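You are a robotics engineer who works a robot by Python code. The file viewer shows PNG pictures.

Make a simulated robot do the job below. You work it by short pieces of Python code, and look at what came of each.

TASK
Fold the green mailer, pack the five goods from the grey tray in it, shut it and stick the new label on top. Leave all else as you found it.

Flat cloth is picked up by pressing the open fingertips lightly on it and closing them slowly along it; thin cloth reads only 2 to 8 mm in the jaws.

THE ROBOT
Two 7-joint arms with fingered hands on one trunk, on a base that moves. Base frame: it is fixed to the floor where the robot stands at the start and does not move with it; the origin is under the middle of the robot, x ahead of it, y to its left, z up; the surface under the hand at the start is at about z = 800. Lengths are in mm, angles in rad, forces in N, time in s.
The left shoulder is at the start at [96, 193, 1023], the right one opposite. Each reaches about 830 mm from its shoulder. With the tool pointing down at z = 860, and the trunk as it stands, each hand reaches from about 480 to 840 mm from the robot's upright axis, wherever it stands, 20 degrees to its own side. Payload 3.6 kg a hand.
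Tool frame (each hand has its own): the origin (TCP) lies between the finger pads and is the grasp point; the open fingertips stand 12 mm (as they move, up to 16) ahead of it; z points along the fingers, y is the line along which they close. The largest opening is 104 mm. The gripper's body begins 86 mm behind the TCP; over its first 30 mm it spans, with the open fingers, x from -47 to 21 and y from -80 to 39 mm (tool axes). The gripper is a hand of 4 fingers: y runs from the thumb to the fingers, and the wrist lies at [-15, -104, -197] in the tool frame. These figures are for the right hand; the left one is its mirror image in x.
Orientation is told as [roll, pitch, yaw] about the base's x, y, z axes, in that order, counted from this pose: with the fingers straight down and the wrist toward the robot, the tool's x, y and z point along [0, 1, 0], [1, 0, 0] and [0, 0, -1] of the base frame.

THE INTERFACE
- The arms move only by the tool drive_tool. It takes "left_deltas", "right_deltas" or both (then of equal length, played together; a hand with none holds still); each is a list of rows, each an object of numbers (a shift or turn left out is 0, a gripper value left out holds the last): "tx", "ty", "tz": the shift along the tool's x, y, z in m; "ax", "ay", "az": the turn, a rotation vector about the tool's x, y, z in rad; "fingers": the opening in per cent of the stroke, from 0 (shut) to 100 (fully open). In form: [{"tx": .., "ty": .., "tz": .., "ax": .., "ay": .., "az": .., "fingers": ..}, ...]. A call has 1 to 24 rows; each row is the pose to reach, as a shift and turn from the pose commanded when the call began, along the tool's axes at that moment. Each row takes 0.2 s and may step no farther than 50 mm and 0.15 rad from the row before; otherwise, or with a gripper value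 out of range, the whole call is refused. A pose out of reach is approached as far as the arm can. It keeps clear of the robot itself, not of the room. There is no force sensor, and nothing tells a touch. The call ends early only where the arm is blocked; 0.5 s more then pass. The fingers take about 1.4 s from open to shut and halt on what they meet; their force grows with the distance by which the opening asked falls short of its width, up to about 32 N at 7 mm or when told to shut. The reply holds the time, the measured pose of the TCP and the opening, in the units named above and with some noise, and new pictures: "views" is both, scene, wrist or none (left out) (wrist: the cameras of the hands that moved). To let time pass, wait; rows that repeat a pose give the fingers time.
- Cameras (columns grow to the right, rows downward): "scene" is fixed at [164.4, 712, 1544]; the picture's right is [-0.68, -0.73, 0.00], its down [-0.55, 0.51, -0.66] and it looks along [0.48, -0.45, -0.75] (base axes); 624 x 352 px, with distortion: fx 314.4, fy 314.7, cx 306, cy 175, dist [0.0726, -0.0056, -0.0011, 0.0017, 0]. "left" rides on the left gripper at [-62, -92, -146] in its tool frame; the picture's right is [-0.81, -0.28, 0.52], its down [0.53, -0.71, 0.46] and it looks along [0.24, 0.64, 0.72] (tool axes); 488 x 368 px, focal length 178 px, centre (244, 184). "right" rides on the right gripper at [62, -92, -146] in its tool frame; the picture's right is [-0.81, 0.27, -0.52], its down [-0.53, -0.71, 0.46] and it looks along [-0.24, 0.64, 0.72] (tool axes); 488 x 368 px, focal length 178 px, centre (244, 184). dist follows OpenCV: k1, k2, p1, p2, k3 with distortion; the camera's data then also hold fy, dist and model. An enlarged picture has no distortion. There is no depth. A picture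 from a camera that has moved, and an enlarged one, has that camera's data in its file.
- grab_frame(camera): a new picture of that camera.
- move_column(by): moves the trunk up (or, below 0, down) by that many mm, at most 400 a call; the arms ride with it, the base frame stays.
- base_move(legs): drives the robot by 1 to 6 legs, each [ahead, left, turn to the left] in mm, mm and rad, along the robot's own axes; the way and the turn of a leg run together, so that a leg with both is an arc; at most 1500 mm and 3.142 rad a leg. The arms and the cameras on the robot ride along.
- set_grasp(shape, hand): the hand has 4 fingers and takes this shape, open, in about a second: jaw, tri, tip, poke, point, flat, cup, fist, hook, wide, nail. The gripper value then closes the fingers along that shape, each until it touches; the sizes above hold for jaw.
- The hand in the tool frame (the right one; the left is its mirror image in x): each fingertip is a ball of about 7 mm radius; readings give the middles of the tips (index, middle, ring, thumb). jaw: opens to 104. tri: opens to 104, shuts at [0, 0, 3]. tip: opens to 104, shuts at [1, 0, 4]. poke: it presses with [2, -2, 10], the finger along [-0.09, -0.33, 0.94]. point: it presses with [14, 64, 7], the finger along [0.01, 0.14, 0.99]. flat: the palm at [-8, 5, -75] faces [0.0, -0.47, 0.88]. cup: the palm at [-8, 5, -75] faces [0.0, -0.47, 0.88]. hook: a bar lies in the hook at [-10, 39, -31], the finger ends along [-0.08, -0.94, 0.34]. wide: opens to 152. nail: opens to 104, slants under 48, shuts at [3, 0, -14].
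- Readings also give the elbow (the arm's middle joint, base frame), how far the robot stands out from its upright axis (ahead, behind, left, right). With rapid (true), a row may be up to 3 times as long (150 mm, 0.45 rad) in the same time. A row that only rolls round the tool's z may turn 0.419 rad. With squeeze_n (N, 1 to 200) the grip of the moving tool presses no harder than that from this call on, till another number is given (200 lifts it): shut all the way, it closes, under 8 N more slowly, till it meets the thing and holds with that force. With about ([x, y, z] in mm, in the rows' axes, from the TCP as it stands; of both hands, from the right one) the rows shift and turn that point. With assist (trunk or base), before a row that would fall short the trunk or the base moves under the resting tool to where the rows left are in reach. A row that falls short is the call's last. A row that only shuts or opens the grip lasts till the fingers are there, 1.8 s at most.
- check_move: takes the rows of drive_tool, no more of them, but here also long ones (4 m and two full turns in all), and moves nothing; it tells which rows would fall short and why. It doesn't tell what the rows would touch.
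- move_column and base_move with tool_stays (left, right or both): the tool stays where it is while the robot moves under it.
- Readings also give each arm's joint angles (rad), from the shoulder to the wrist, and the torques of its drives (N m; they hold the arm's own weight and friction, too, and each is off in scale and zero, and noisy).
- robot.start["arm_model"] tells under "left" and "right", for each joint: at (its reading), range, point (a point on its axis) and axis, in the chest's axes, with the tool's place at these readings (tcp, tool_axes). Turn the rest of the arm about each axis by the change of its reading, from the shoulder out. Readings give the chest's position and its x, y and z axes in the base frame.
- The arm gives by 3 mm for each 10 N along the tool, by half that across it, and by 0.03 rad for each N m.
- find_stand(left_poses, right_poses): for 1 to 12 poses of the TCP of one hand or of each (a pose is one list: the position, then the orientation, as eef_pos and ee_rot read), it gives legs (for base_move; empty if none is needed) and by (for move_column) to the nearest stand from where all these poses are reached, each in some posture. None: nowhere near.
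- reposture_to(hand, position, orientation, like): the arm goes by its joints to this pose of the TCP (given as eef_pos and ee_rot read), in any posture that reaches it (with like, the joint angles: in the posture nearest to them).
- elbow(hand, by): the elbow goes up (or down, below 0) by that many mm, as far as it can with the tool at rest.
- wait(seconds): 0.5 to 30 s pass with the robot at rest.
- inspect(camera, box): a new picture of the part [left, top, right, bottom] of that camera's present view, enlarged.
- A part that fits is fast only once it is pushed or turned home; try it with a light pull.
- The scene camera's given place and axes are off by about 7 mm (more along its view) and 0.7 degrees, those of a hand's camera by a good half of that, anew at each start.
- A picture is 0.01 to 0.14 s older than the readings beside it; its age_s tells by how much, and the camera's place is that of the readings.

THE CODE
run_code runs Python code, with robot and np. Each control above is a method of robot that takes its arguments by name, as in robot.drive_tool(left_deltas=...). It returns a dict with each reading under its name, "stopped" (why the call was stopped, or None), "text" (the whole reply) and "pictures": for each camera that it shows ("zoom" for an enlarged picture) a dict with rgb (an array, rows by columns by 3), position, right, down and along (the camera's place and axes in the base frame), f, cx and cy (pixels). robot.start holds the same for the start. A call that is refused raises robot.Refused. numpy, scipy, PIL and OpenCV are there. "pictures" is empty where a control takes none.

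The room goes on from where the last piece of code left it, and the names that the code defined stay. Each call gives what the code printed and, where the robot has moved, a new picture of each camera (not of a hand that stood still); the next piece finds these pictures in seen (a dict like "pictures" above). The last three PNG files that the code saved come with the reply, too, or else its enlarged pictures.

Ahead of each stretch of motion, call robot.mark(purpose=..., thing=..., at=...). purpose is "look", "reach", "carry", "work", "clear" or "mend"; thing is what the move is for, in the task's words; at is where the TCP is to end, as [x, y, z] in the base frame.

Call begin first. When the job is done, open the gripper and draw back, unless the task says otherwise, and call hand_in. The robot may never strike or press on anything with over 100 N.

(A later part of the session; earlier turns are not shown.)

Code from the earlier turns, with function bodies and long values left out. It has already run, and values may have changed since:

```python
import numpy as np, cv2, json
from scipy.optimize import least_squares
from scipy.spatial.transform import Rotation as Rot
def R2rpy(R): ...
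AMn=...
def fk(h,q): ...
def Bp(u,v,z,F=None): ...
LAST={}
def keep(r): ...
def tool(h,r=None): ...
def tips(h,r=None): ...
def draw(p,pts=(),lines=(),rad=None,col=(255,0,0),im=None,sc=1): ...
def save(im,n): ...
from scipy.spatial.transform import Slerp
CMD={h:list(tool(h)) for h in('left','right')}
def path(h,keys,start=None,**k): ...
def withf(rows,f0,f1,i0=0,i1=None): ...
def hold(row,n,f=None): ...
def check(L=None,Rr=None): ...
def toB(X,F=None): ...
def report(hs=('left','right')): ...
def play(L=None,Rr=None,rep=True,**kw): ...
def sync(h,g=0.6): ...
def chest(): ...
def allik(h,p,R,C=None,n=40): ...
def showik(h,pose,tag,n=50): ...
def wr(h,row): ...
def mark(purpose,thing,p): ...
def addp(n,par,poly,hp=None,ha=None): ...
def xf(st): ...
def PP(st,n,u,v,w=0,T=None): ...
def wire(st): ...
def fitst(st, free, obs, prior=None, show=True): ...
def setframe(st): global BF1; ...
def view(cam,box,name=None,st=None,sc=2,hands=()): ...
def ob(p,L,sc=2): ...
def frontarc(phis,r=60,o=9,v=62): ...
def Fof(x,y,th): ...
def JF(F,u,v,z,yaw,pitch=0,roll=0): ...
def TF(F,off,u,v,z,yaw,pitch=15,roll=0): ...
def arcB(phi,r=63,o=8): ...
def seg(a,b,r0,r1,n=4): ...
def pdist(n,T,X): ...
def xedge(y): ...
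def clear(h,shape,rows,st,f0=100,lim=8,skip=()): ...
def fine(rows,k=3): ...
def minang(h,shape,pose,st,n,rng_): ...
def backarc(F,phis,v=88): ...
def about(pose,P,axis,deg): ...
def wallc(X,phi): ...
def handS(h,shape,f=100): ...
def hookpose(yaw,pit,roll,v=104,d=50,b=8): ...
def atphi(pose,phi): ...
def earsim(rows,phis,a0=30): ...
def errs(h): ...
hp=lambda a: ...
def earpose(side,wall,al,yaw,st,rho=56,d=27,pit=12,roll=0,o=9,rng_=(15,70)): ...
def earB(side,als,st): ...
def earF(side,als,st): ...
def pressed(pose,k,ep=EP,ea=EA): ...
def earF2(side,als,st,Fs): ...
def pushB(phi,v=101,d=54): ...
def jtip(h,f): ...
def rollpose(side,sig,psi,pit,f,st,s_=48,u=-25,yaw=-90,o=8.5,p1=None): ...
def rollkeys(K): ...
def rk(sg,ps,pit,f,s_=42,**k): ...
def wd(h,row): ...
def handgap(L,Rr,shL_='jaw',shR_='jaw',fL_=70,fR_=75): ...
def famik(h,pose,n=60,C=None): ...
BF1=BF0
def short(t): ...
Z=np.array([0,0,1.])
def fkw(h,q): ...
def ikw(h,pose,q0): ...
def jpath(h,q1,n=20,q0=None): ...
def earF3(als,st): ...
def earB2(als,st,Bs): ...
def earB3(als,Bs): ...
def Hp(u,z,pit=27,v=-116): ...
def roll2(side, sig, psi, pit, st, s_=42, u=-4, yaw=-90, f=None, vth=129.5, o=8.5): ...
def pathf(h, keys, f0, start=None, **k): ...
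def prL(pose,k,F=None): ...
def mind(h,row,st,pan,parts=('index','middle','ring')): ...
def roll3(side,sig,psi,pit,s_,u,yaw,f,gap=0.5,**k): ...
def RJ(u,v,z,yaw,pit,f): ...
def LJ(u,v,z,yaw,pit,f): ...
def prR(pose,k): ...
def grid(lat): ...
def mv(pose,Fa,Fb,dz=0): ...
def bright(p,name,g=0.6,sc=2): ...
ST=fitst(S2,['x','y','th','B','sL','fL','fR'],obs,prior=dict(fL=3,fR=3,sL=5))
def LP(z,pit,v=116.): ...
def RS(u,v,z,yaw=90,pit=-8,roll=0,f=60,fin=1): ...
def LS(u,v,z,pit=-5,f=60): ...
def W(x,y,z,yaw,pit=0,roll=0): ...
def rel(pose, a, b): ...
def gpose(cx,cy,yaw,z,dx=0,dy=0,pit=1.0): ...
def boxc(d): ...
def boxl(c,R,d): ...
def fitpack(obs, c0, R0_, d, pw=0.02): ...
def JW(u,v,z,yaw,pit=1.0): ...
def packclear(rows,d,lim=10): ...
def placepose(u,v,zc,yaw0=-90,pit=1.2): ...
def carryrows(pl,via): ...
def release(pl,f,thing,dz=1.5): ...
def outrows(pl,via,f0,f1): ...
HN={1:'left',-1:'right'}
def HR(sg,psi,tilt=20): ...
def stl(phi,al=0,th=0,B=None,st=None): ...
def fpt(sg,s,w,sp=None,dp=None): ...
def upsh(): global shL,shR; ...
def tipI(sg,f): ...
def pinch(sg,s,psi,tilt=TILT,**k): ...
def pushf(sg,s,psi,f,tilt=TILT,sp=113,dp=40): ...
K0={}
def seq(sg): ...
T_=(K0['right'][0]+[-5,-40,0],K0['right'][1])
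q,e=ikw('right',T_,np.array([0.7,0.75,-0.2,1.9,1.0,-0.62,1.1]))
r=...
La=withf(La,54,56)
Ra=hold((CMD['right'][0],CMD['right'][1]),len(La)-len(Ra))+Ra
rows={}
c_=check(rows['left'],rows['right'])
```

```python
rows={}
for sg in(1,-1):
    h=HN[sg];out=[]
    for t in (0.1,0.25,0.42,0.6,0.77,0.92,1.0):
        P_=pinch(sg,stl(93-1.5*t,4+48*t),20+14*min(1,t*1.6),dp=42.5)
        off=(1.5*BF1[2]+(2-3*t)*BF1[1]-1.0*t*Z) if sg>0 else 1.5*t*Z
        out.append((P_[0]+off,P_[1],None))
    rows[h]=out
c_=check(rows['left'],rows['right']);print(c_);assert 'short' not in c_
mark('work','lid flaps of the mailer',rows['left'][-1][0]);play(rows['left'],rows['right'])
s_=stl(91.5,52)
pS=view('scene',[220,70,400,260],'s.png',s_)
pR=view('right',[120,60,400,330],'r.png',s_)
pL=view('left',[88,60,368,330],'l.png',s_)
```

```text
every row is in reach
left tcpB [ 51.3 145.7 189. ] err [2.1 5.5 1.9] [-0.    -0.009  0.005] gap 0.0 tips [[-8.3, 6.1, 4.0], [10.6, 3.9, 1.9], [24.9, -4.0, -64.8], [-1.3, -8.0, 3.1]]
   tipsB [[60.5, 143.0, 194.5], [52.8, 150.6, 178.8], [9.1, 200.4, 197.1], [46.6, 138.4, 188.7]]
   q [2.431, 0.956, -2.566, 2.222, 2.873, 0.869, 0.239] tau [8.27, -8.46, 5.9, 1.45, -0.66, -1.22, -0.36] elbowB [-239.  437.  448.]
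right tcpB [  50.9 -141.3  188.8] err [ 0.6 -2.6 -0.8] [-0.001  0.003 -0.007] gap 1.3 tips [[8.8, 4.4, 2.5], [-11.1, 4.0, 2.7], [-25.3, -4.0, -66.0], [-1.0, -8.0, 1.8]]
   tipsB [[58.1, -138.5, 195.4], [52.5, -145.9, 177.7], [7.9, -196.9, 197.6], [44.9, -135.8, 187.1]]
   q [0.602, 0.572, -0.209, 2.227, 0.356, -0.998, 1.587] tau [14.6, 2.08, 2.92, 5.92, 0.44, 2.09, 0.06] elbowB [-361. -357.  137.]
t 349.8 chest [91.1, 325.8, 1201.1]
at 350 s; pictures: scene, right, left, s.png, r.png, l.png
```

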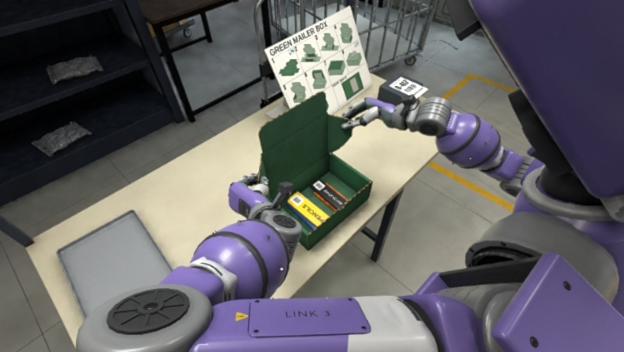

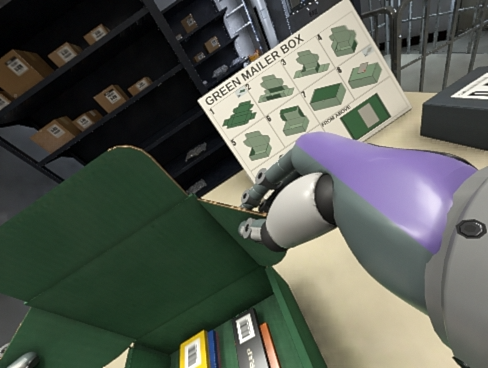

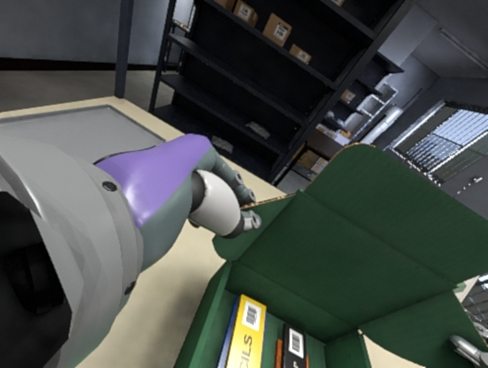

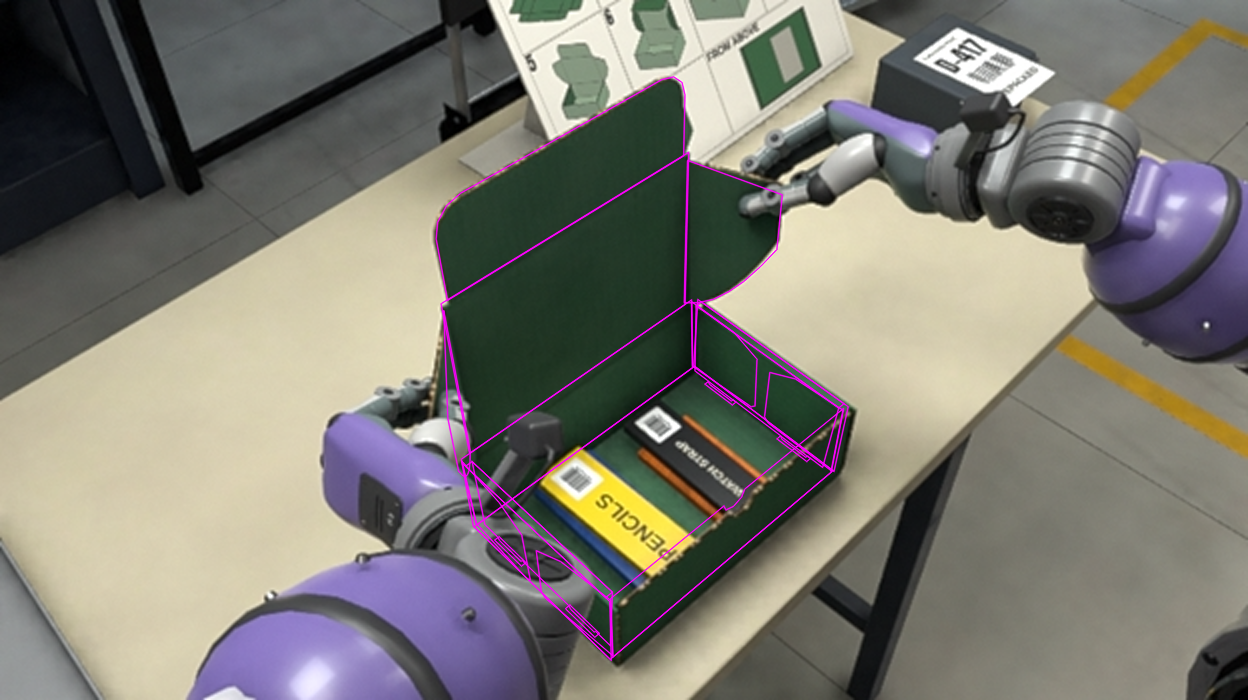

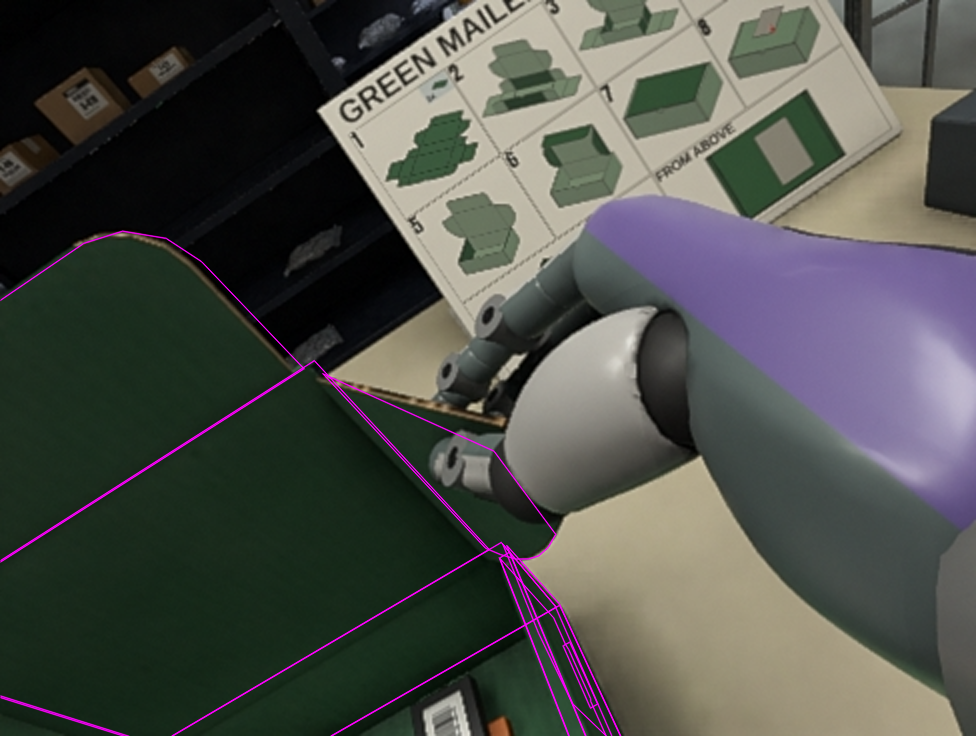

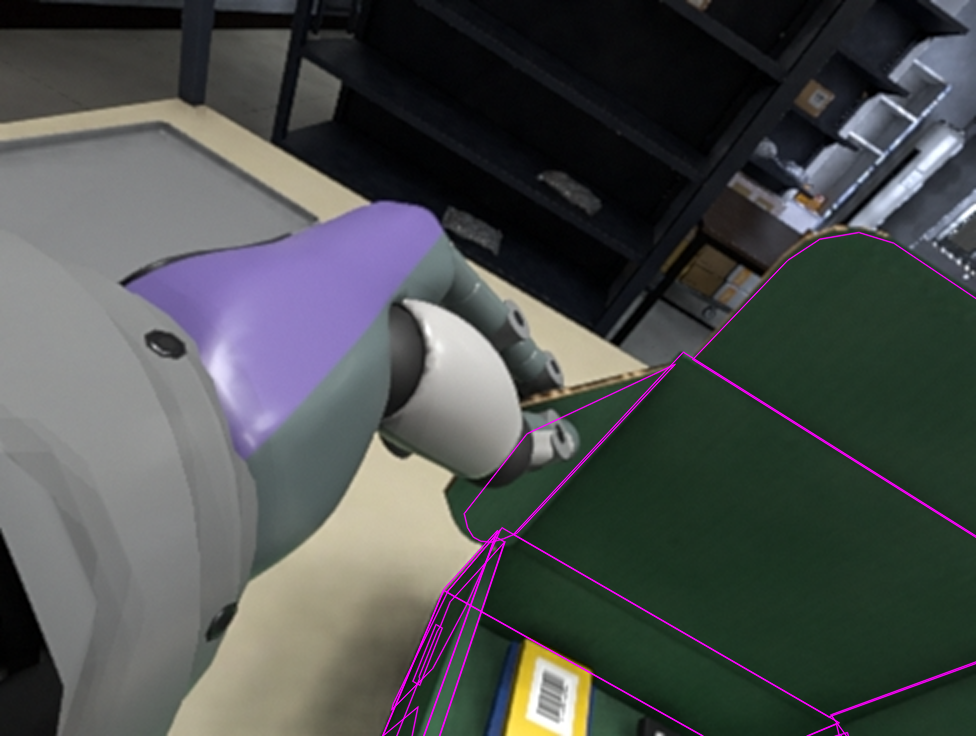

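```python
def selfmotion(h,pose,q,steps=30,dz=-12):
    C=chest();out=[];q=np.array(q,float)
    q,e=ikw(h,pose,q)
    for i in range(steps):
        pp,RR,P,A=fk(h,q);Jm=np.vstack([np.cross(A,pp-P).T/300,A.T]);n=np.linalg.svd(Jm)[2][-1]
        z0=fkw(h,q)[2][3][2];z1=fkw(h,q+1e-3*n)[2][3][2]
        if (z1-z0)*dz<0: n=-n
        q,e=ikw(h,pose,q+0.12*n);out.append((q.copy(),e,toB(fkw(h,q)[2][3])))
    return out
for q,e,el in selfmotion('left',tuple(CMD['left']),LAST['left_joint angles'],steps=30)[::2]: print(q.round(2),round(e,4),el.round())
print(LAST['text'])
```

```text
[ 2.42  0.96 -2.54  2.23  2.83  0.87  0.22] 0.0851 [-239.  436.  445.]
[ 2.42  0.96 -2.54  2.23  2.83  0.87  0.22] 0.0851 [-239.  436.  445.]
[ 2.42  0.96 -2.54  2.23  2.83  0.87  0.22] 0.0851 [-239.  436.  445.]
[ 2.42  0.96 -2.54  2.23  2.83  0.87  0.22] 0.0851 [-239.  436.  445.]
[ 2.42  0.96 -2.54  2.23  2.83  0.87  0.22] 0.0851 [-239.  436.  445.]
[ 2.42  0.96 -2.54  2.23  2.83  0.87  0.22] 0.0851 [-239.  436.  445.]
[ 2.42  0.96 -2.54  2.23  2.83  0.87  0.22] 0.0851 [-239.  436.  445.]
[ 2.42  0.96 -2.54  2.23  2.83  0.87  0.22] 0.0851 [-239.  436.  445.]
[ 2.42  0.96 -2.54  2.23  2.83  0.87  0.22] 0.0851 [-239.  436.  445.]
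[ 2.42  0.96 -2.54  2.23  2.83  0.87  0.22] 0.0851 [-239.  436.  445.]
[ 2.42  0.96 -2.54  2.23  2.83  0.87  0.22] 0.0851 [-239.  436.  445.]
[ 2.42  0.96 -2.54  2.23  2.83  0.87  0.22] 0.0851 [-239.  436.  445.]
[ 2.42  0.96 -2.54  2.23  2.83  0.87  0.22] 0.0851 [-239.  436.  445.]
[ 2.42  0.96 -2.54  2.23  2.83  0.87  0.22] 0.0851 [-239.  436.  445.]
[ 2.42  0.96 -2.54  2.23  2.83  0.87  0.22] 0.0851 [-239.  436.  445.]
time: 349.8
left_eef_pos: [587.0, 473.9, 989.0]
left_ee_rot: [-1.087, -0.007, 0.6]
left_finger_gap: 0.0
left_shape: tri
left_fingertips: [[-8.3, 6.1, 4.0], [10.6, 3.9, 1.9], [24.9, -4.0, -64.8], [-1.3, -8.0, 3.1]]
left_joint angles: [2.431, 0.956, -2.566, 2.222, 2.873, 0.869, 0.239]
left_joint torques: [8.27, -8.46, 5.9, 1.45, -0.66, -1.22, -0.36]
left_elbow: [296.4, 764.4, 1248.0]
right_eef_pos: [586.9, 186.9, 988.8]
right_ee_rot: [1.08, 0.002, -0.599]
right_finger_gap: 1.3
right_shape: tri
right_fingertips: [[8.8, 4.4, 2.5], [-11.1, 4.0, 2.7], [-25.3, -4.0, -66.0], [-1.0, -8.0, 1.8]]
right_joint angles: [0.602, 0.572, -0.209, 2.227, 0.356, -0.998, 1.587]
right_joint torques: [14.6, 2.08, 2.92, 5.92, 0.44, 2.09, 0.06]
right_elbow: [175.8, -29.6, 937.1]
left joints allow a turn about the tool's z of: [5.934, 0.0]
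right joints allow a turn about the tool's z of: [1.745, -5.934]
trunk travel left (down, up): [-426.0, 111.0]
robot x, y, heading: [46.4, 325.6, 0.001]
stands out: [569.0, 260.0, 516.0, 429.0]
chest position: [91.1, 325.8, 1201.1]
chest axes: [[0.8991, -0.0005, -0.4377], [0.0005, 1.0, -0.0001], [0.4377, -0.0001, 0.8991]]
at 350 s; pictures: none, as the robot has not moved
```

```python
for nm,P_ in(('now',tuple(CMD['left'])),('push',pushf(1,stl(85,100),25,70)),('mid',pushf(1,stl(60,100),22,70)),('end',pushf(1,stl(35,100),20,70))):
    print(nm);famik('left',P_,n=120)
```

```text
now
   0.28 [ 0.57 -0.01  0.16  2.23  0.41 -1.23  0.93] [-361.  193.   86.]
   0.28 [ 0.56  0.42 -0.09  2.23  0.4  -1.05  1.38] [-368.  314.  110.]
   0.03 [ 0.68 -0.37  0.4   2.23  0.34 -1.38  0.54] [-335.   88.  111.]
   0.28 [ 0.56  0.42 -0.09  2.23  0.4  -1.05  1.39] [-368.  315.  111.]
   0.28 [ 0.69  0.84 -0.43  2.23  0.28 -0.89  1.92] [-349.  415.  187.]
   0.28 [ 1.15  1.13 -1.03  2.23  0.09 -0.81  2.45] [-314.  462.  281.]
   0.14 [ 1.83  1.17 -1.82  2.23 -0.07 -0.81  2.87] [-282.  467.  357.]
   0.03 [ 2.38  0.99 -2.5   2.23 -0.24 -0.86 -2.97] [-244.  442.  436.]
   0.03 [-0.76  2.15  0.65  2.23 -0.24 -0.86 -2.97] [-244.  442.  436.]
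   0.03 [ 2.41  0.97 -2.54  2.23 -0.25 -0.87 -2.93] [-241.  438.  442.]
   0.13 [ 0.56  0.03  0.14  2.23 -2.73  1.21 -2.18] [-363.  204.   86.]
   0.07 [ 0.6   0.65 -0.25  2.23 -2.79  0.95 -1.47] [-361.  374.  147.]
   0.03 [-0.61  2.31  0.42  2.23  2.83  0.91  0.41] [-223.  414.  476.]
push
   0.13 [ 0.43  0.    0.12  2.38  0.53 -1.27  0.87] [-405.  195.   80.]
   0.13 [ 0.43  0.49 -0.13  2.38  0.48 -1.01  1.37] [-403.  334.  114.]
   0.13 [ 0.57  0.88 -0.43  2.38  0.31 -0.84  1.87] [-375.  423.  188.]
   0.13 [ 0.94  1.13 -0.9   2.38  0.09 -0.77  2.33] [-338.  463.  265.]
   0.13 [ 1.49  1.21 -1.52  2.38 -0.08 -0.77  2.68] [-308.  473.  324.]
   0.13 [ 0.43  0.01  0.11  2.38 -2.61  1.26 -2.27] [-406.  196.   80.]
   0.13 [ 0.43  0.46 -0.12  2.38 -2.66  1.02 -1.8 ] [-404.  327.  111.]
   0.06 [-0.82  2.1   0.67  2.38  2.8   0.86  0.09] [-254.  451.  421.]
mid
   0.09 [ 0.26 -0.08  0.21  2.42  0.66 -1.23  0.66] [-458.  172.   81.]
   0.09 [ 0.21  0.4  -0.02  2.42  0.59 -0.93  1.13] [-466.  311.  106.]
   0.09 [ 0.27  0.77 -0.23  2.42  0.37 -0.74  1.61] [-440.  403.  162.]
   0.09 [ 0.47  1.07 -0.54  2.42  0.07 -0.66  2.13] [-398.  457.  229.]
   0.09 [ 0.89  1.24 -1.04  2.42 -0.18 -0.68  2.54] [-359.  477.  284.]
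   0.09 [ 1.31  1.28 -1.51  2.42 -0.31 -0.71  2.76] [-335.  481.  316.]
   0.09 [-0.76  2.21  0.37  2.42 -0.62 -0.99 -2.82] [-235.  435.  435.]
   0.09 [ 0.25 -0.05  0.19  2.42 -2.48  1.21 -2.45] [-460.  182.   81.]
   0.09 [ 0.22  0.49 -0.06  2.42 -2.59  0.88 -1.9 ] [-462.  336.  117.]
   0.03 [ 0.3   0.84 -0.29  2.42 -2.83  0.71 -1.41] [-431.  419.  177.]
   0.03 [ 1.31  1.28 -1.51  2.42  2.83  0.71 -0.38] [-335.  481.  316.]
   0.04 [ 2.2   1.11 -2.52  2.42  2.6   0.87  0.1 ] [-270.  462.  396.]
   0.09 [-0.87  2.08  0.53  2.42  2.57  0.91  0.18] [-259.  455.  409.]
end
   0.16 [ 0.11 -0.05  0.21  2.35  0.79 -1.08  0.52] [-505.  183.   89.]
   0.16 [ 0.07  0.44 -0.03  2.35  0.65 -0.72  1.01] [-506.  322.  119.]
   0.16 [ 0.11  0.75 -0.22  2.35  0.37 -0.56  1.5 ] [-477.  398.  163.]
   0.16 [ 0.31  1.05 -0.54  2.35 -0.12 -0.51  2.2 ] [-426.  454.  223.]
   0.16 [ 0.88  1.25 -1.23  2.35 -0.51 -0.62  2.77] [-365.  478.  283.]
   0.03 [ 2.    1.11 -2.5   2.35 -0.76 -0.89 -2.97] [-271.  462.  365.]
   0.16 [ 0.13 -0.12  0.25  2.35 -2.35  1.13 -2.69] [-499.  160.   89.]
   0.16 [ 0.08  0.63 -0.14  2.35 -2.64  0.61 -1.85] [-491.  371.  144.]
   0.03 [ 0.48  1.16 -0.77  2.35  2.83  0.54 -0.68] [-401.  468.  249.]
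   0.16 [ 1.    1.26 -1.36  2.35  2.6   0.64 -0.31] [-357.  479.  291.]
   0.16 [ 1.93  1.14 -2.41  2.35  2.4   0.86  0.12] [-282.  466.  357.]
   0.03 [-1.12  2.05  0.62  2.35  2.38  0.9   0.19] [-268.  460.  368.]
   0.03 [ 2.03  1.09 -2.54  2.35  2.38  0.91  0.19] [-266.  459.  369.]
at 350 s; pictures: none, as the robot has not moved
```

```python
def bestq(h,pose,q0):
    C=chest();pc_=C[1].T@(pose[0]-C[0]);Rc=C[1].T@pose[1];m=AMn[h];lo,hi=m['rng'][:,0],m['rng'][:,1]
    def res(q):
        pp,RR,P,A=fk(h,q);mg=np.minimum(q-lo,hi-q)
        return np.r_[(pc_-pp)/3,Rot.from_matrix(Rc@RR.T).as_rotvec()*100,0.3*np.exp(-np.delete(mg,3)/0.15),0.02*(q-q0)]
    s=least_squares(res,q0);q=s.x;return q,np.delete(np.minimum(q-lo,hi-q),3).min(),np.linalg.norm(s.fun[:6])
qn=np.array(LAST['left_joint angles'])
for nm,s_,f in(('a55',stl(91,55),10),('a75',stl(89,75),40),('push',stl(85,100),70),('mid',stl(60,100),70),('end',stl(35,100),70)):
    print(nm)
    for tilt in(10,20,28,36):
        print('  tilt',tilt,[(psi,round(float(bestq('left',pushf(1,s_,psi,f,tilt),qn)[1]),2)) for psi in(5,15,25,34)])
```

```text
a55
  tilt 10 [(5, 0.47), (15, 0.54), (25, 0.55), (34, 0.43)]
  tilt 20 [(5, 0.49), (15, 0.56), (25, 0.29), (34, 0.16)]
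  tilt 28 [(5, 0.55), (15, 0.23), (25, 0.07), (34, -0.04)]
  tilt 36 [(5, 0.14), (15, -0.02), (25, -0.11), (34, -0.2)]
a75
  tilt 10 [(5, 0.49), (15, 0.55), (25, 0.54), (34, 0.42)]
  tilt 20 [(5, 0.48), (15, 0.49), (25, 0.27), (34, 0.15)]
  tilt 28 [(5, 0.45), (15, 0.17), (25, 0.05), (34, -0.04)]
  tilt 36 [(5, 0.04), (15, -0.05), (25, -0.12), (34, -0.21)]
push
  tilt 10 [(5, 0.51), (15, 0.55), (25, 0.54), (34, 0.42)]
  tilt 20 [(5, 0.57), (15, 0.41), (25, 0.25), (34, 0.15)]
  tilt 28 [(5, 0.32), (15, 0.14), (25, 0.05), (34, -0.05)]
  tilt 36 [(5, 0.0), (15, -0.05), (25, -0.12), (34, -0.23)]
mid
  tilt 10 [(5, 0.51), (15, 0.53), (25, 0.53), (34, 0.53)]
  tilt 20 [(5, 0.54), (15, 0.53), (25, 0.41), (34, 0.32)]
  tilt 28 [(5, 0.44), (15, 0.25), (25, 0.18), (34, 0.11)]
  tilt 36 [(5, 0.07), (15, 0.02), (25, -0.02), (34, -0.11)]
end
  tilt 10 [(5, 0.5), (15, 0.52), (25, 0.53), (34, 0.53)]
  tilt 20 [(5, 0.52), (15, 0.53), (25, 0.53), (34, 0.5)]
  tilt 28 [(5, 0.54), (15, 0.47), (25, 0.36), (34, 0.29)]
  tilt 36 [(5, 0.27), (15, 0.19), (25, 0.14), (34, 0.07)]
at 350 s; pictures: none, as the robot has not moved
```

```python
pS=view('scene',[270,85,385,255],None);
im=np.clip((pS['rgb'].astype(float)/255)**0.6*255*1.15,0,255).astype(np.uint8)
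print(im.shape)
pS1=view('scene',[270,140,390,255],None);bright(pS1,'s1.png')
pS2=view('scene',[260,75,380,170],None);bright(pS2,'s2.png')
pR=view('right',[0,120,330,368],None);bright(pR,'r.png')
```

```text
(350, 624, 3)
at 350 s; pictures: s1.png, s2.png, r.png
```

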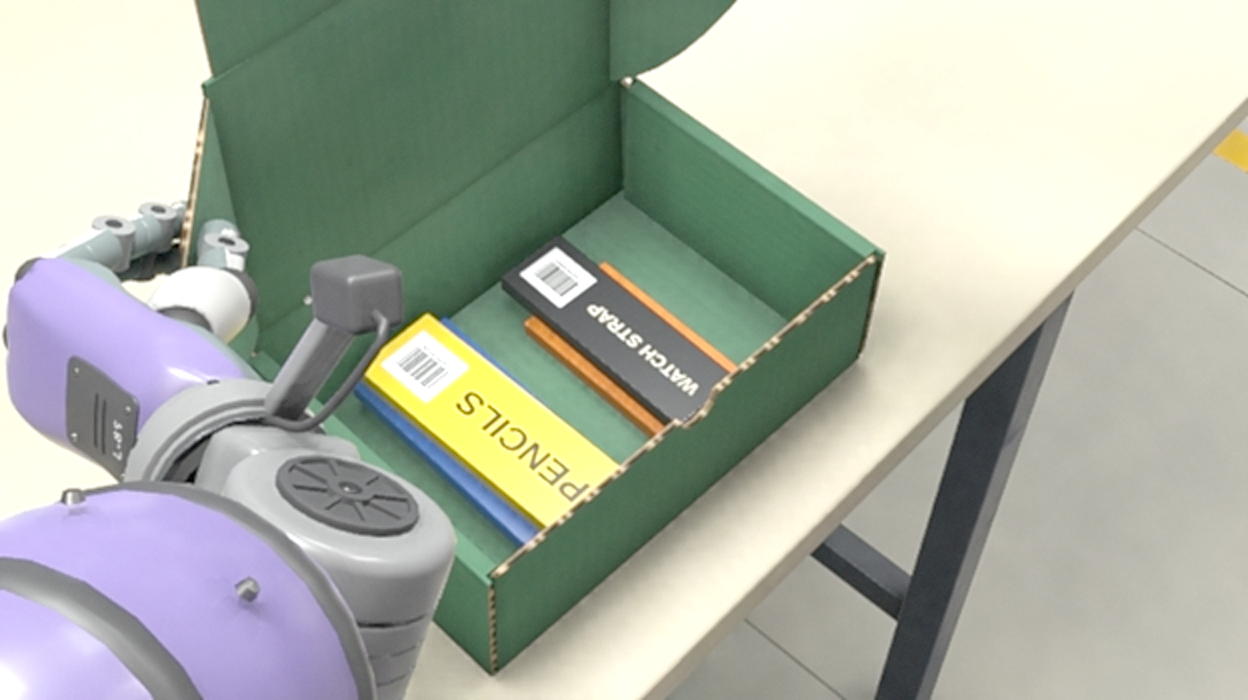

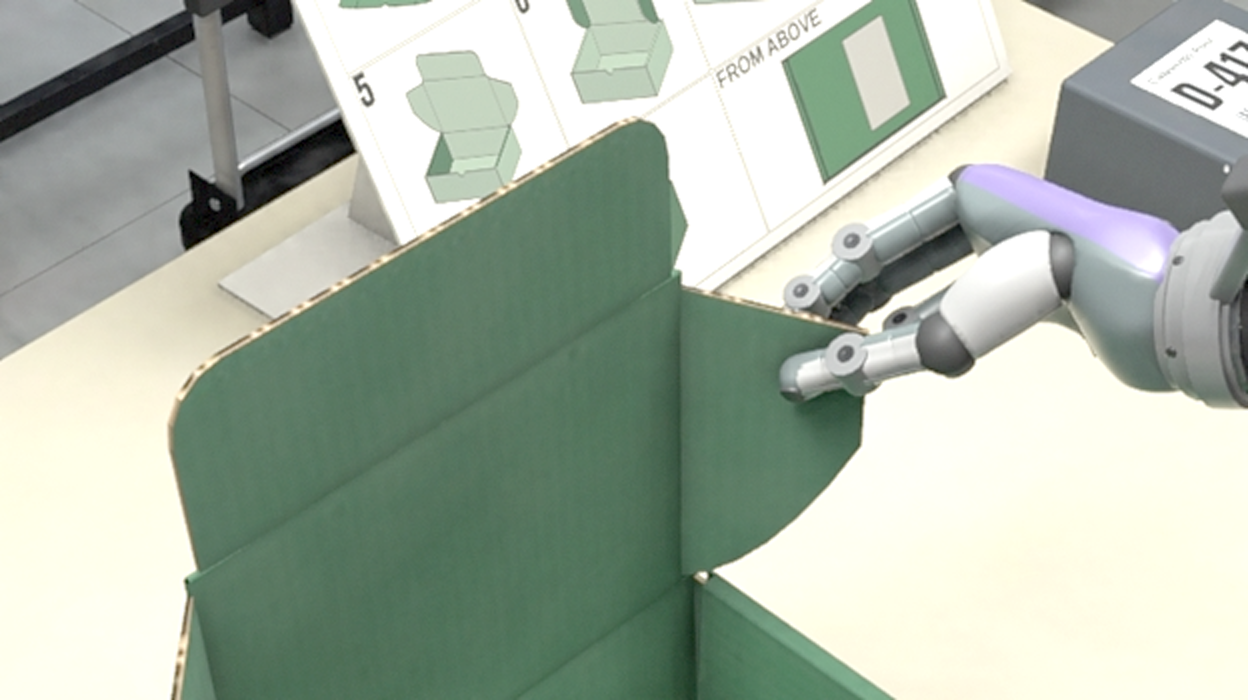

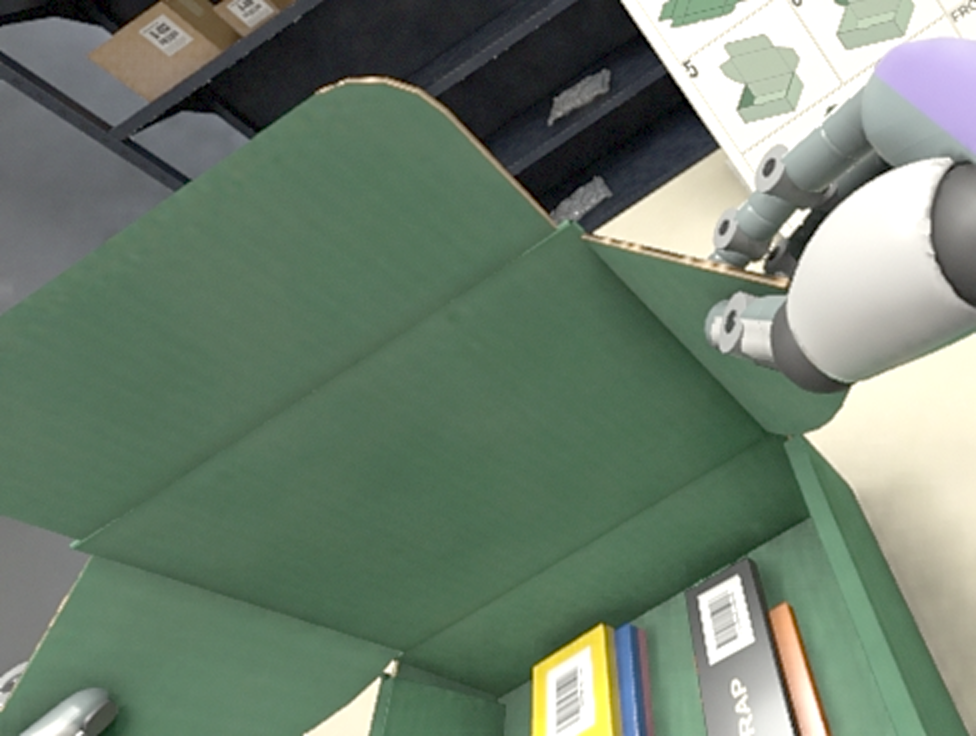

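```python
obs=ob(pS1,[(492,582,'sL',-77.5,199.3),(494,668,'sL',-77.5,120),(879,257,'sR',-77.5,-199.3),(859,355,'sR',-77.5,-120),(622,190,'base',76.5,-113)])+ob(pS2,[(188,582,'lid',303,110),(679,272,'lid',303,-110),(862,445,'fR',220.4,-178),(868,330,'fR',272.3,-178)])+ob(pR,[(577,222,'lid',303,-110),(72,545,'lid',303,110),(400,656,'lid',154,110),(787,438,'lid',154,-110)])
S2=fitst(stl(91.5,45),['x','y','th','B','lid','fR'],obs)
print('phi',180-S2['B']-S2['lid'],'d',S2['x']-ST['x'],S2['y']-ST['y'])
S2['fL']=42
for sg in(1,-1):
    T=xf(S2)['fL' if sg>0 else 'fR'];X=(tips(HN[sg])-T[1])@T[0];print(sg,(X-[154,sg*109,0]).round(1)[[0,1,3]])
save(draw(pS1,lines=wire(S2),sc=2,col=(255,0,255)),'s1.png')
pL=view('left',[88,60,488,368],'l.png',S2)
```

```text
{'x': 529.4, 'y': 327.5, 'th': 0.4, 'B': 88.4, 'lid': -2.7, 'fR': 41.6} res [1.7 2.5 2.4 2.  3.3 1.6 1.3 1.8 1.6 1.5 1.3 1.7 5.2]
phi 94.284213898621 d -6.499003337006457 -0.6016740899293609
1 [[113.6  38.3  -8.5]
 [ 97.3  48.4  -8.9]
 [106.7  44.    4.5]]
-1 [[114.2 -37.5  -1.9]
 [ 96.2 -45.8  -3.5]
 [104.9 -43.8   9.3]]
at 350 s; pictures: s1.png, l.png
```

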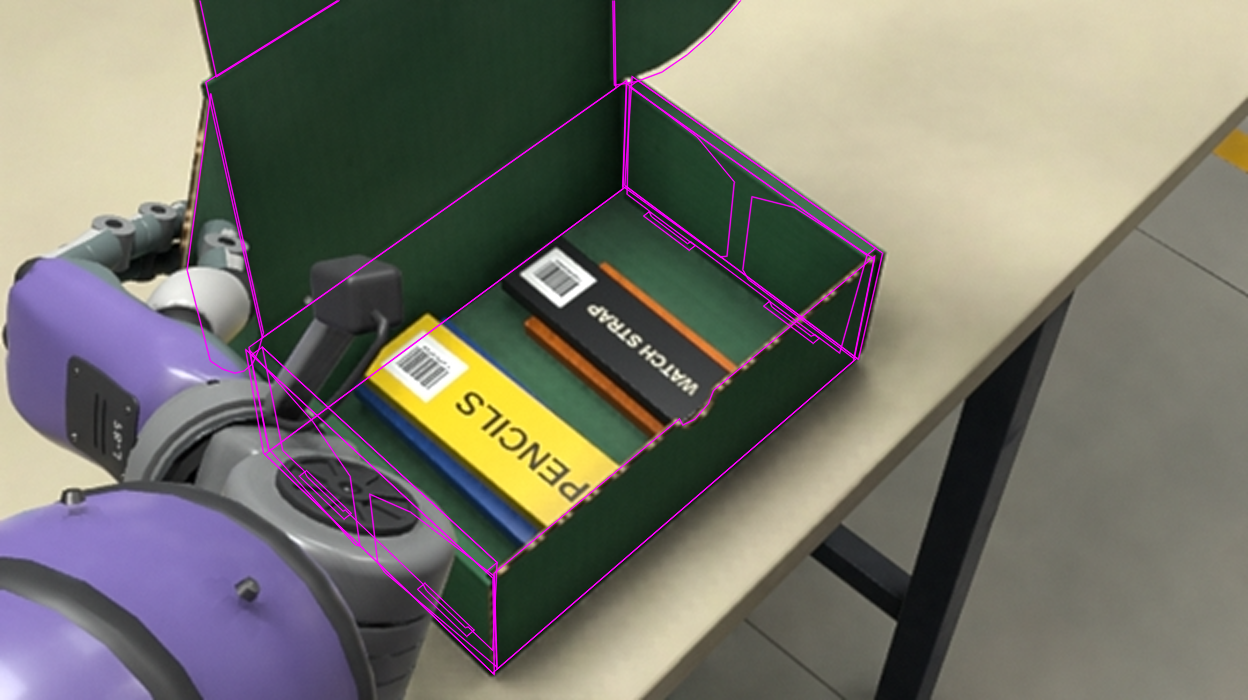

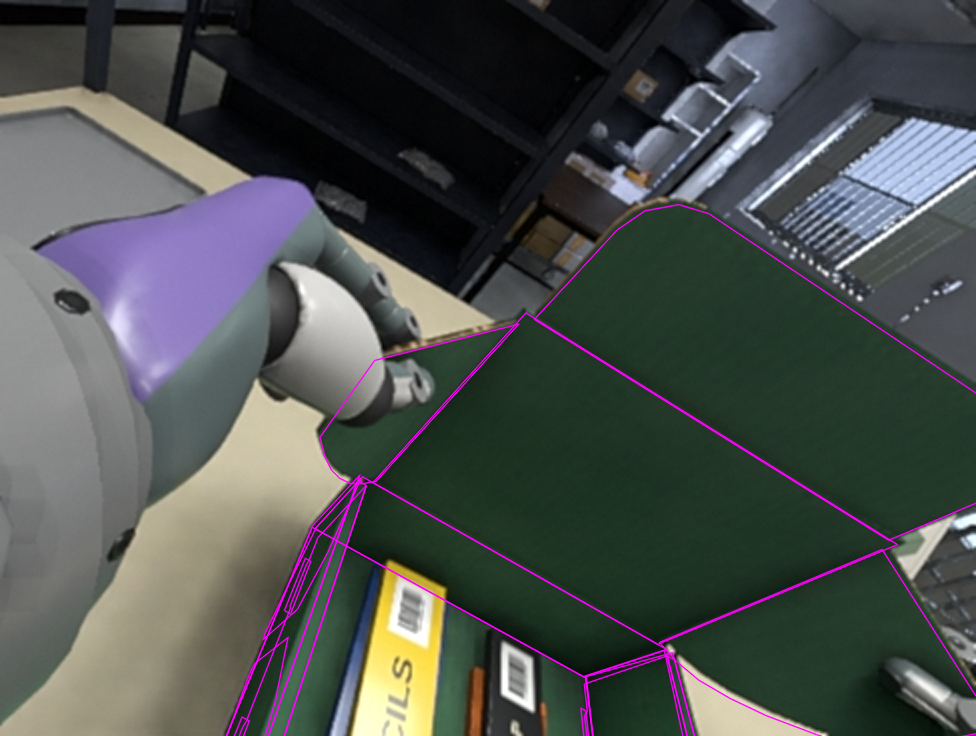

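```python
ST.update(x=530.5,y=327.8,th=0.3,B=87.5);setframe(ST)
def pushm(sg,s,psi,f,tilt,sp=106,dp=43):
    R=HR(sg,psi,tilt);d=R@[-sg*8.7,0,0]
    T=xf(s)['fL' if sg>0 else 'fR'];ex=abs(d@T[0][:,2])     # index stands this much nearer the flap than the pair's middle
    return fpt(sg,s,-(2.5+5.8+ex),sp,dp)-R@[0,6.0+0.52*f,3.8],R
rows={}
for sg in(1,-1):
    h=HN[sg];out=[];o0=CMD[h][0]-pinch(sg,stl(93.5,47),34,dp=43)[0];print(h,o0.round(1))
    for t in (0.3,0.68,1.0):
        P_=pinch(sg,stl(93.5-4*t,47+15*t),34-2*t,28-6*t,dp=43);out.append((P_[0]+o0*(1-t),P_[1],None))
    for t in np.linspace(0,1,7)[1:]:
        f=70*t;P_=pushm(sg,stl(89.5-2*t,62+20*t),32-7*t,f,22-4*t);out.append((P_[0],P_[1],f))
    for t in (0.36,0.68,0.9,1.0):
        P_=pushm(sg,stl(87.5-2.5*t,82+18*t),25,70,18);out.append((P_[0],P_[1],70))
    rows[h]=out
print(np.array([toB(r[0]) for r in rows['left']]).round(1).tolist())
print(handgap(rows['left'],rows['right'],fL_=0,fR_=0))
c_=check(rows['left'],rows['right']);print(c_);assert 'short' not in c_
```

```text
left [ 1.1 -1.5 -2. ]
right [1.  3.2 0.5]
[[50.3, 138.3, 187.1], [44.5, 135.6, 187.0], [39.9, 133.0, 186.7], [31.3, 132.9, 186.6], [23.9, 128.2, 186.3], [16.4, 123.7, 186.0], [9.0, 119.2, 185.7], [1.6, 114.9, 185.4], [-5.8, 110.7, 185.0], [-9.0, 106.2, 184.2], [-11.4, 102.0, 183.4], [-12.8, 99.1, 182.9], [-13.4, 97.7, 182.6]]
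[247, 243, 238, 232, 217, 203, 190, 177, 165, 156, 147, 141, 139]
every row is in reach
at 350 s; pictures: scene
```

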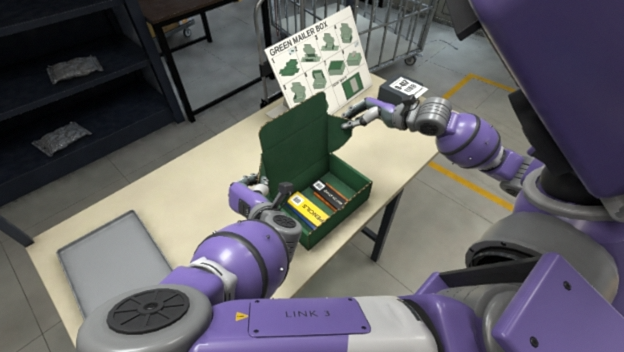

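```python
mark('work','lid flaps of the mailer',rows['left'][-1][0]);play(rows['left'],rows['right'],squeeze_n=8)
s_=stl(85,100)
pS=view('scene',[240,70,400,260],'s.png',s_)
pR=view('right',[40,60,400,368],'r.png',s_)
pL=view('left',[88,60,448,368],'l.png',s_)
```

```text
left tcpB [-11.3 101.1 182.5] err [ 2.1  3.3 -0.1] [ 0.001 -0.004  0.013] gap 75.4 tips [[-8.0, 45.8, 3.7], [9.0, 44.1, 4.0], [25.5, -7.5, -55.0], [-0.1, -44.4, 2.8]]
   tipsB [[32.6, 115.6, 189.2], [28.9, 119.3, 172.9], [-44.2, 152.0, 175.2], [-50.1, 79.3, 181.6]]
   q [1.946, 1.152, -2.189, 2.342, 2.538, 0.848, 0.187] tau [8.11, -3.53, 5.33, 2.07, -0.95, -0.54, -0.23] elbowB [-274.  469.  369.]
right tcpB [-13.2 -99.9 183.4] err [ 0.2 -2.2  0.8] [ 0.    -0.    -0.011] gap 74.1 tips [[7.4, 43.8, 4.3], [-9.3, 43.5, 3.9], [-25.1, -7.0, -55.0], [-0.4, -43.4, 2.6]]
   tipsB [[29.0, -113.1, 189.1], [26.4, -118.0, 173.4], [-45.5, -151.1, 176.5], [-51.3, -79.0, 182.2]]
   q [0.326, 0.59, -0.182, 2.34, 0.431, -0.684, 1.546] tau [8.85, 3.23, 2.61, 5.54, 0.26, 1.48, -0.16] elbowB [-429. -363.  131.]
t 353.1 chest [90.0, 326.1, 1203.7]
at 354 s; pictures: scene, right, left, s.png, r.png, l.png
```

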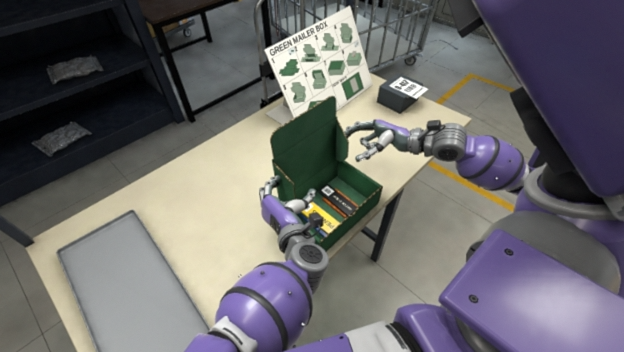

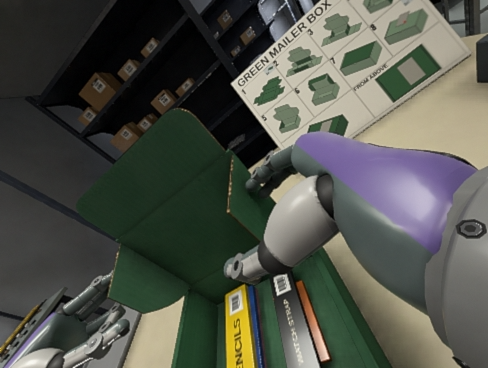

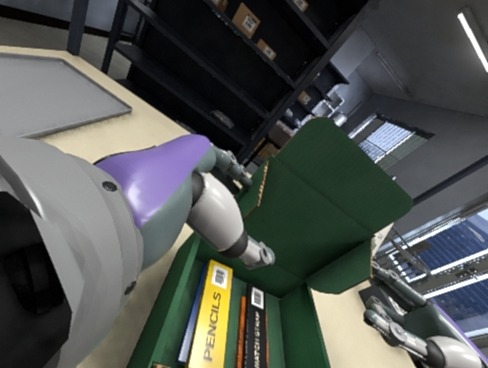

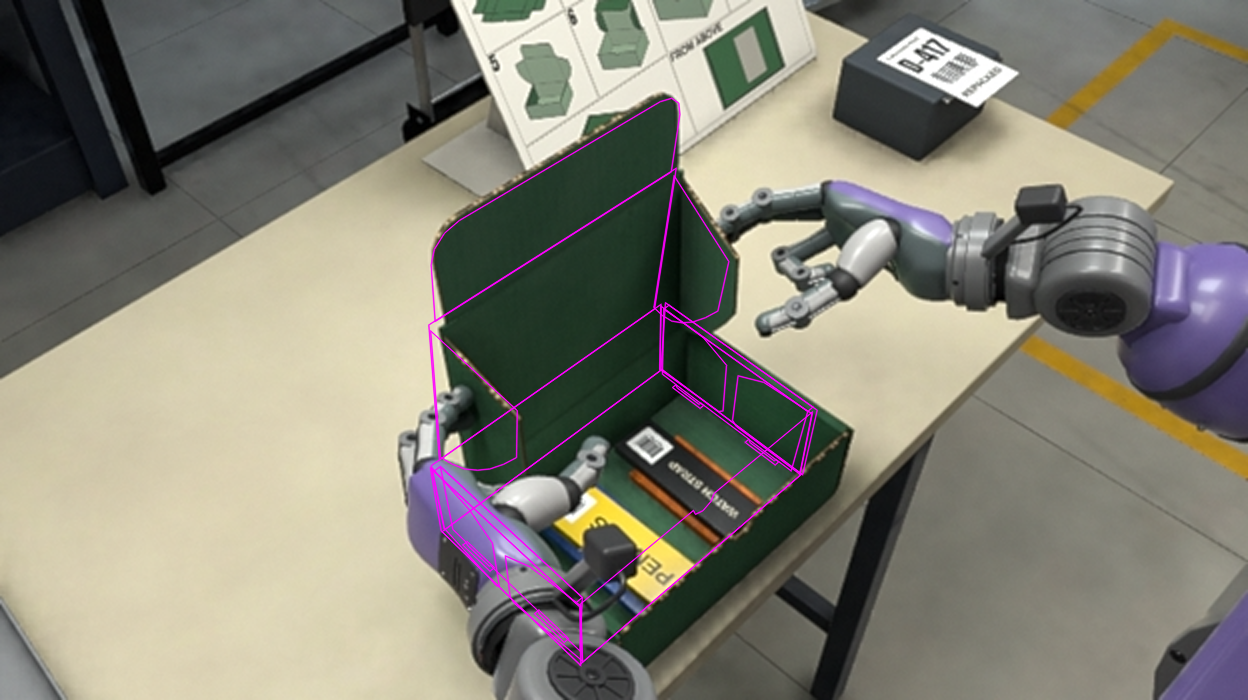

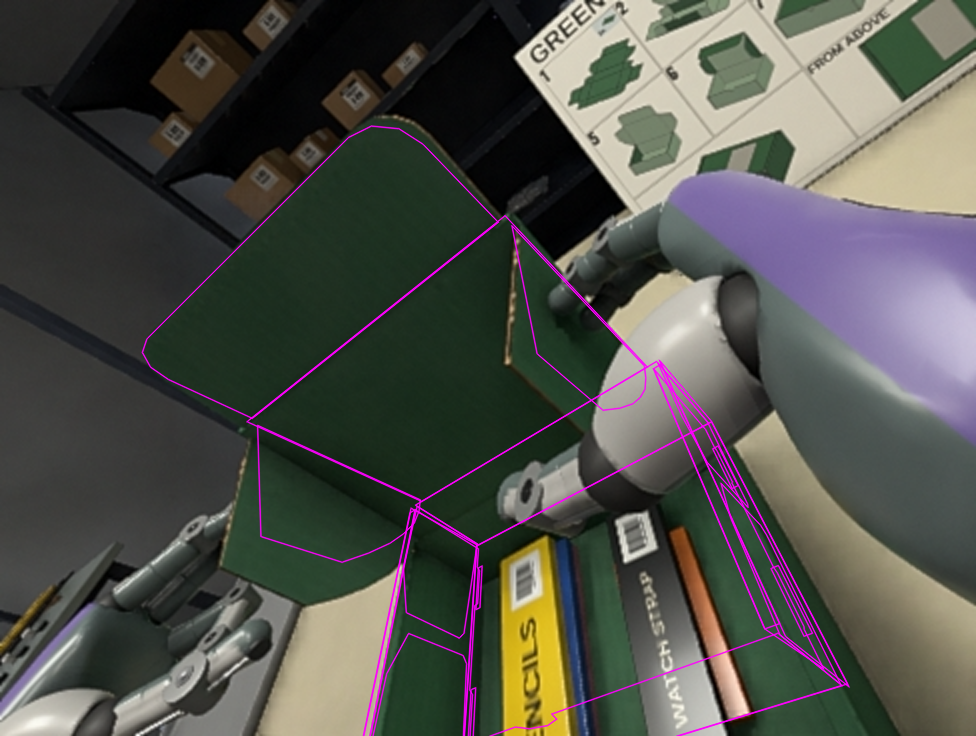

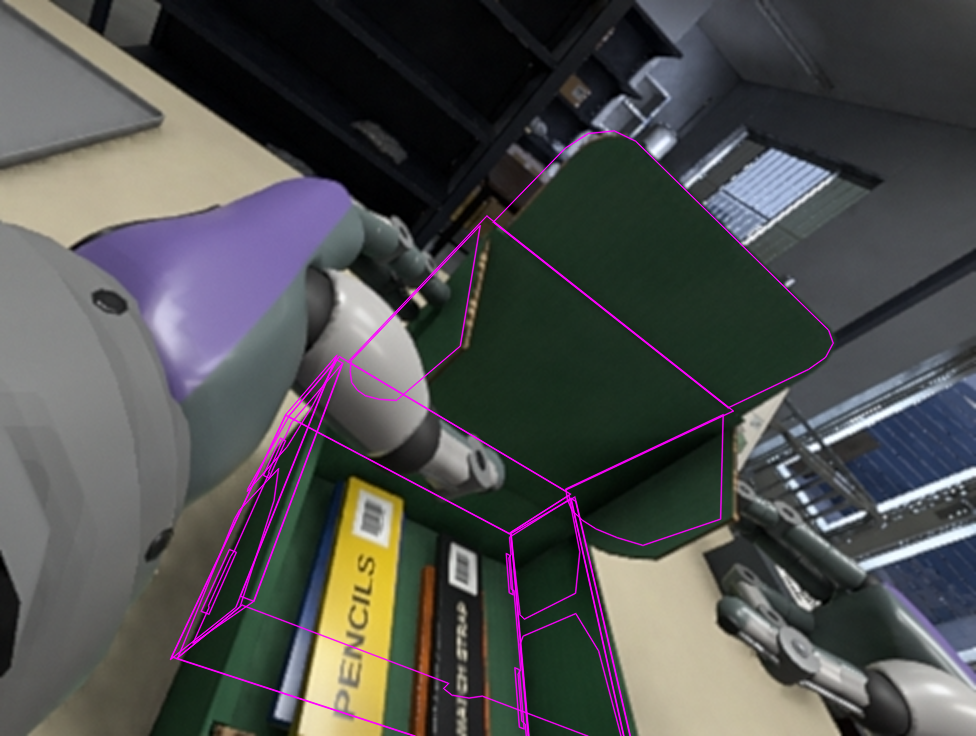

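```python
pS1=view('scene',[270,140,390,255],None);bright(pS1,'s1.png')
bright(pR,'r.png');bright(pL,'l.png')
pS2=view('scene',[260,85,380,180],None)
```

```text
at 354 s; pictures: s1.png, r.png, l.png
```

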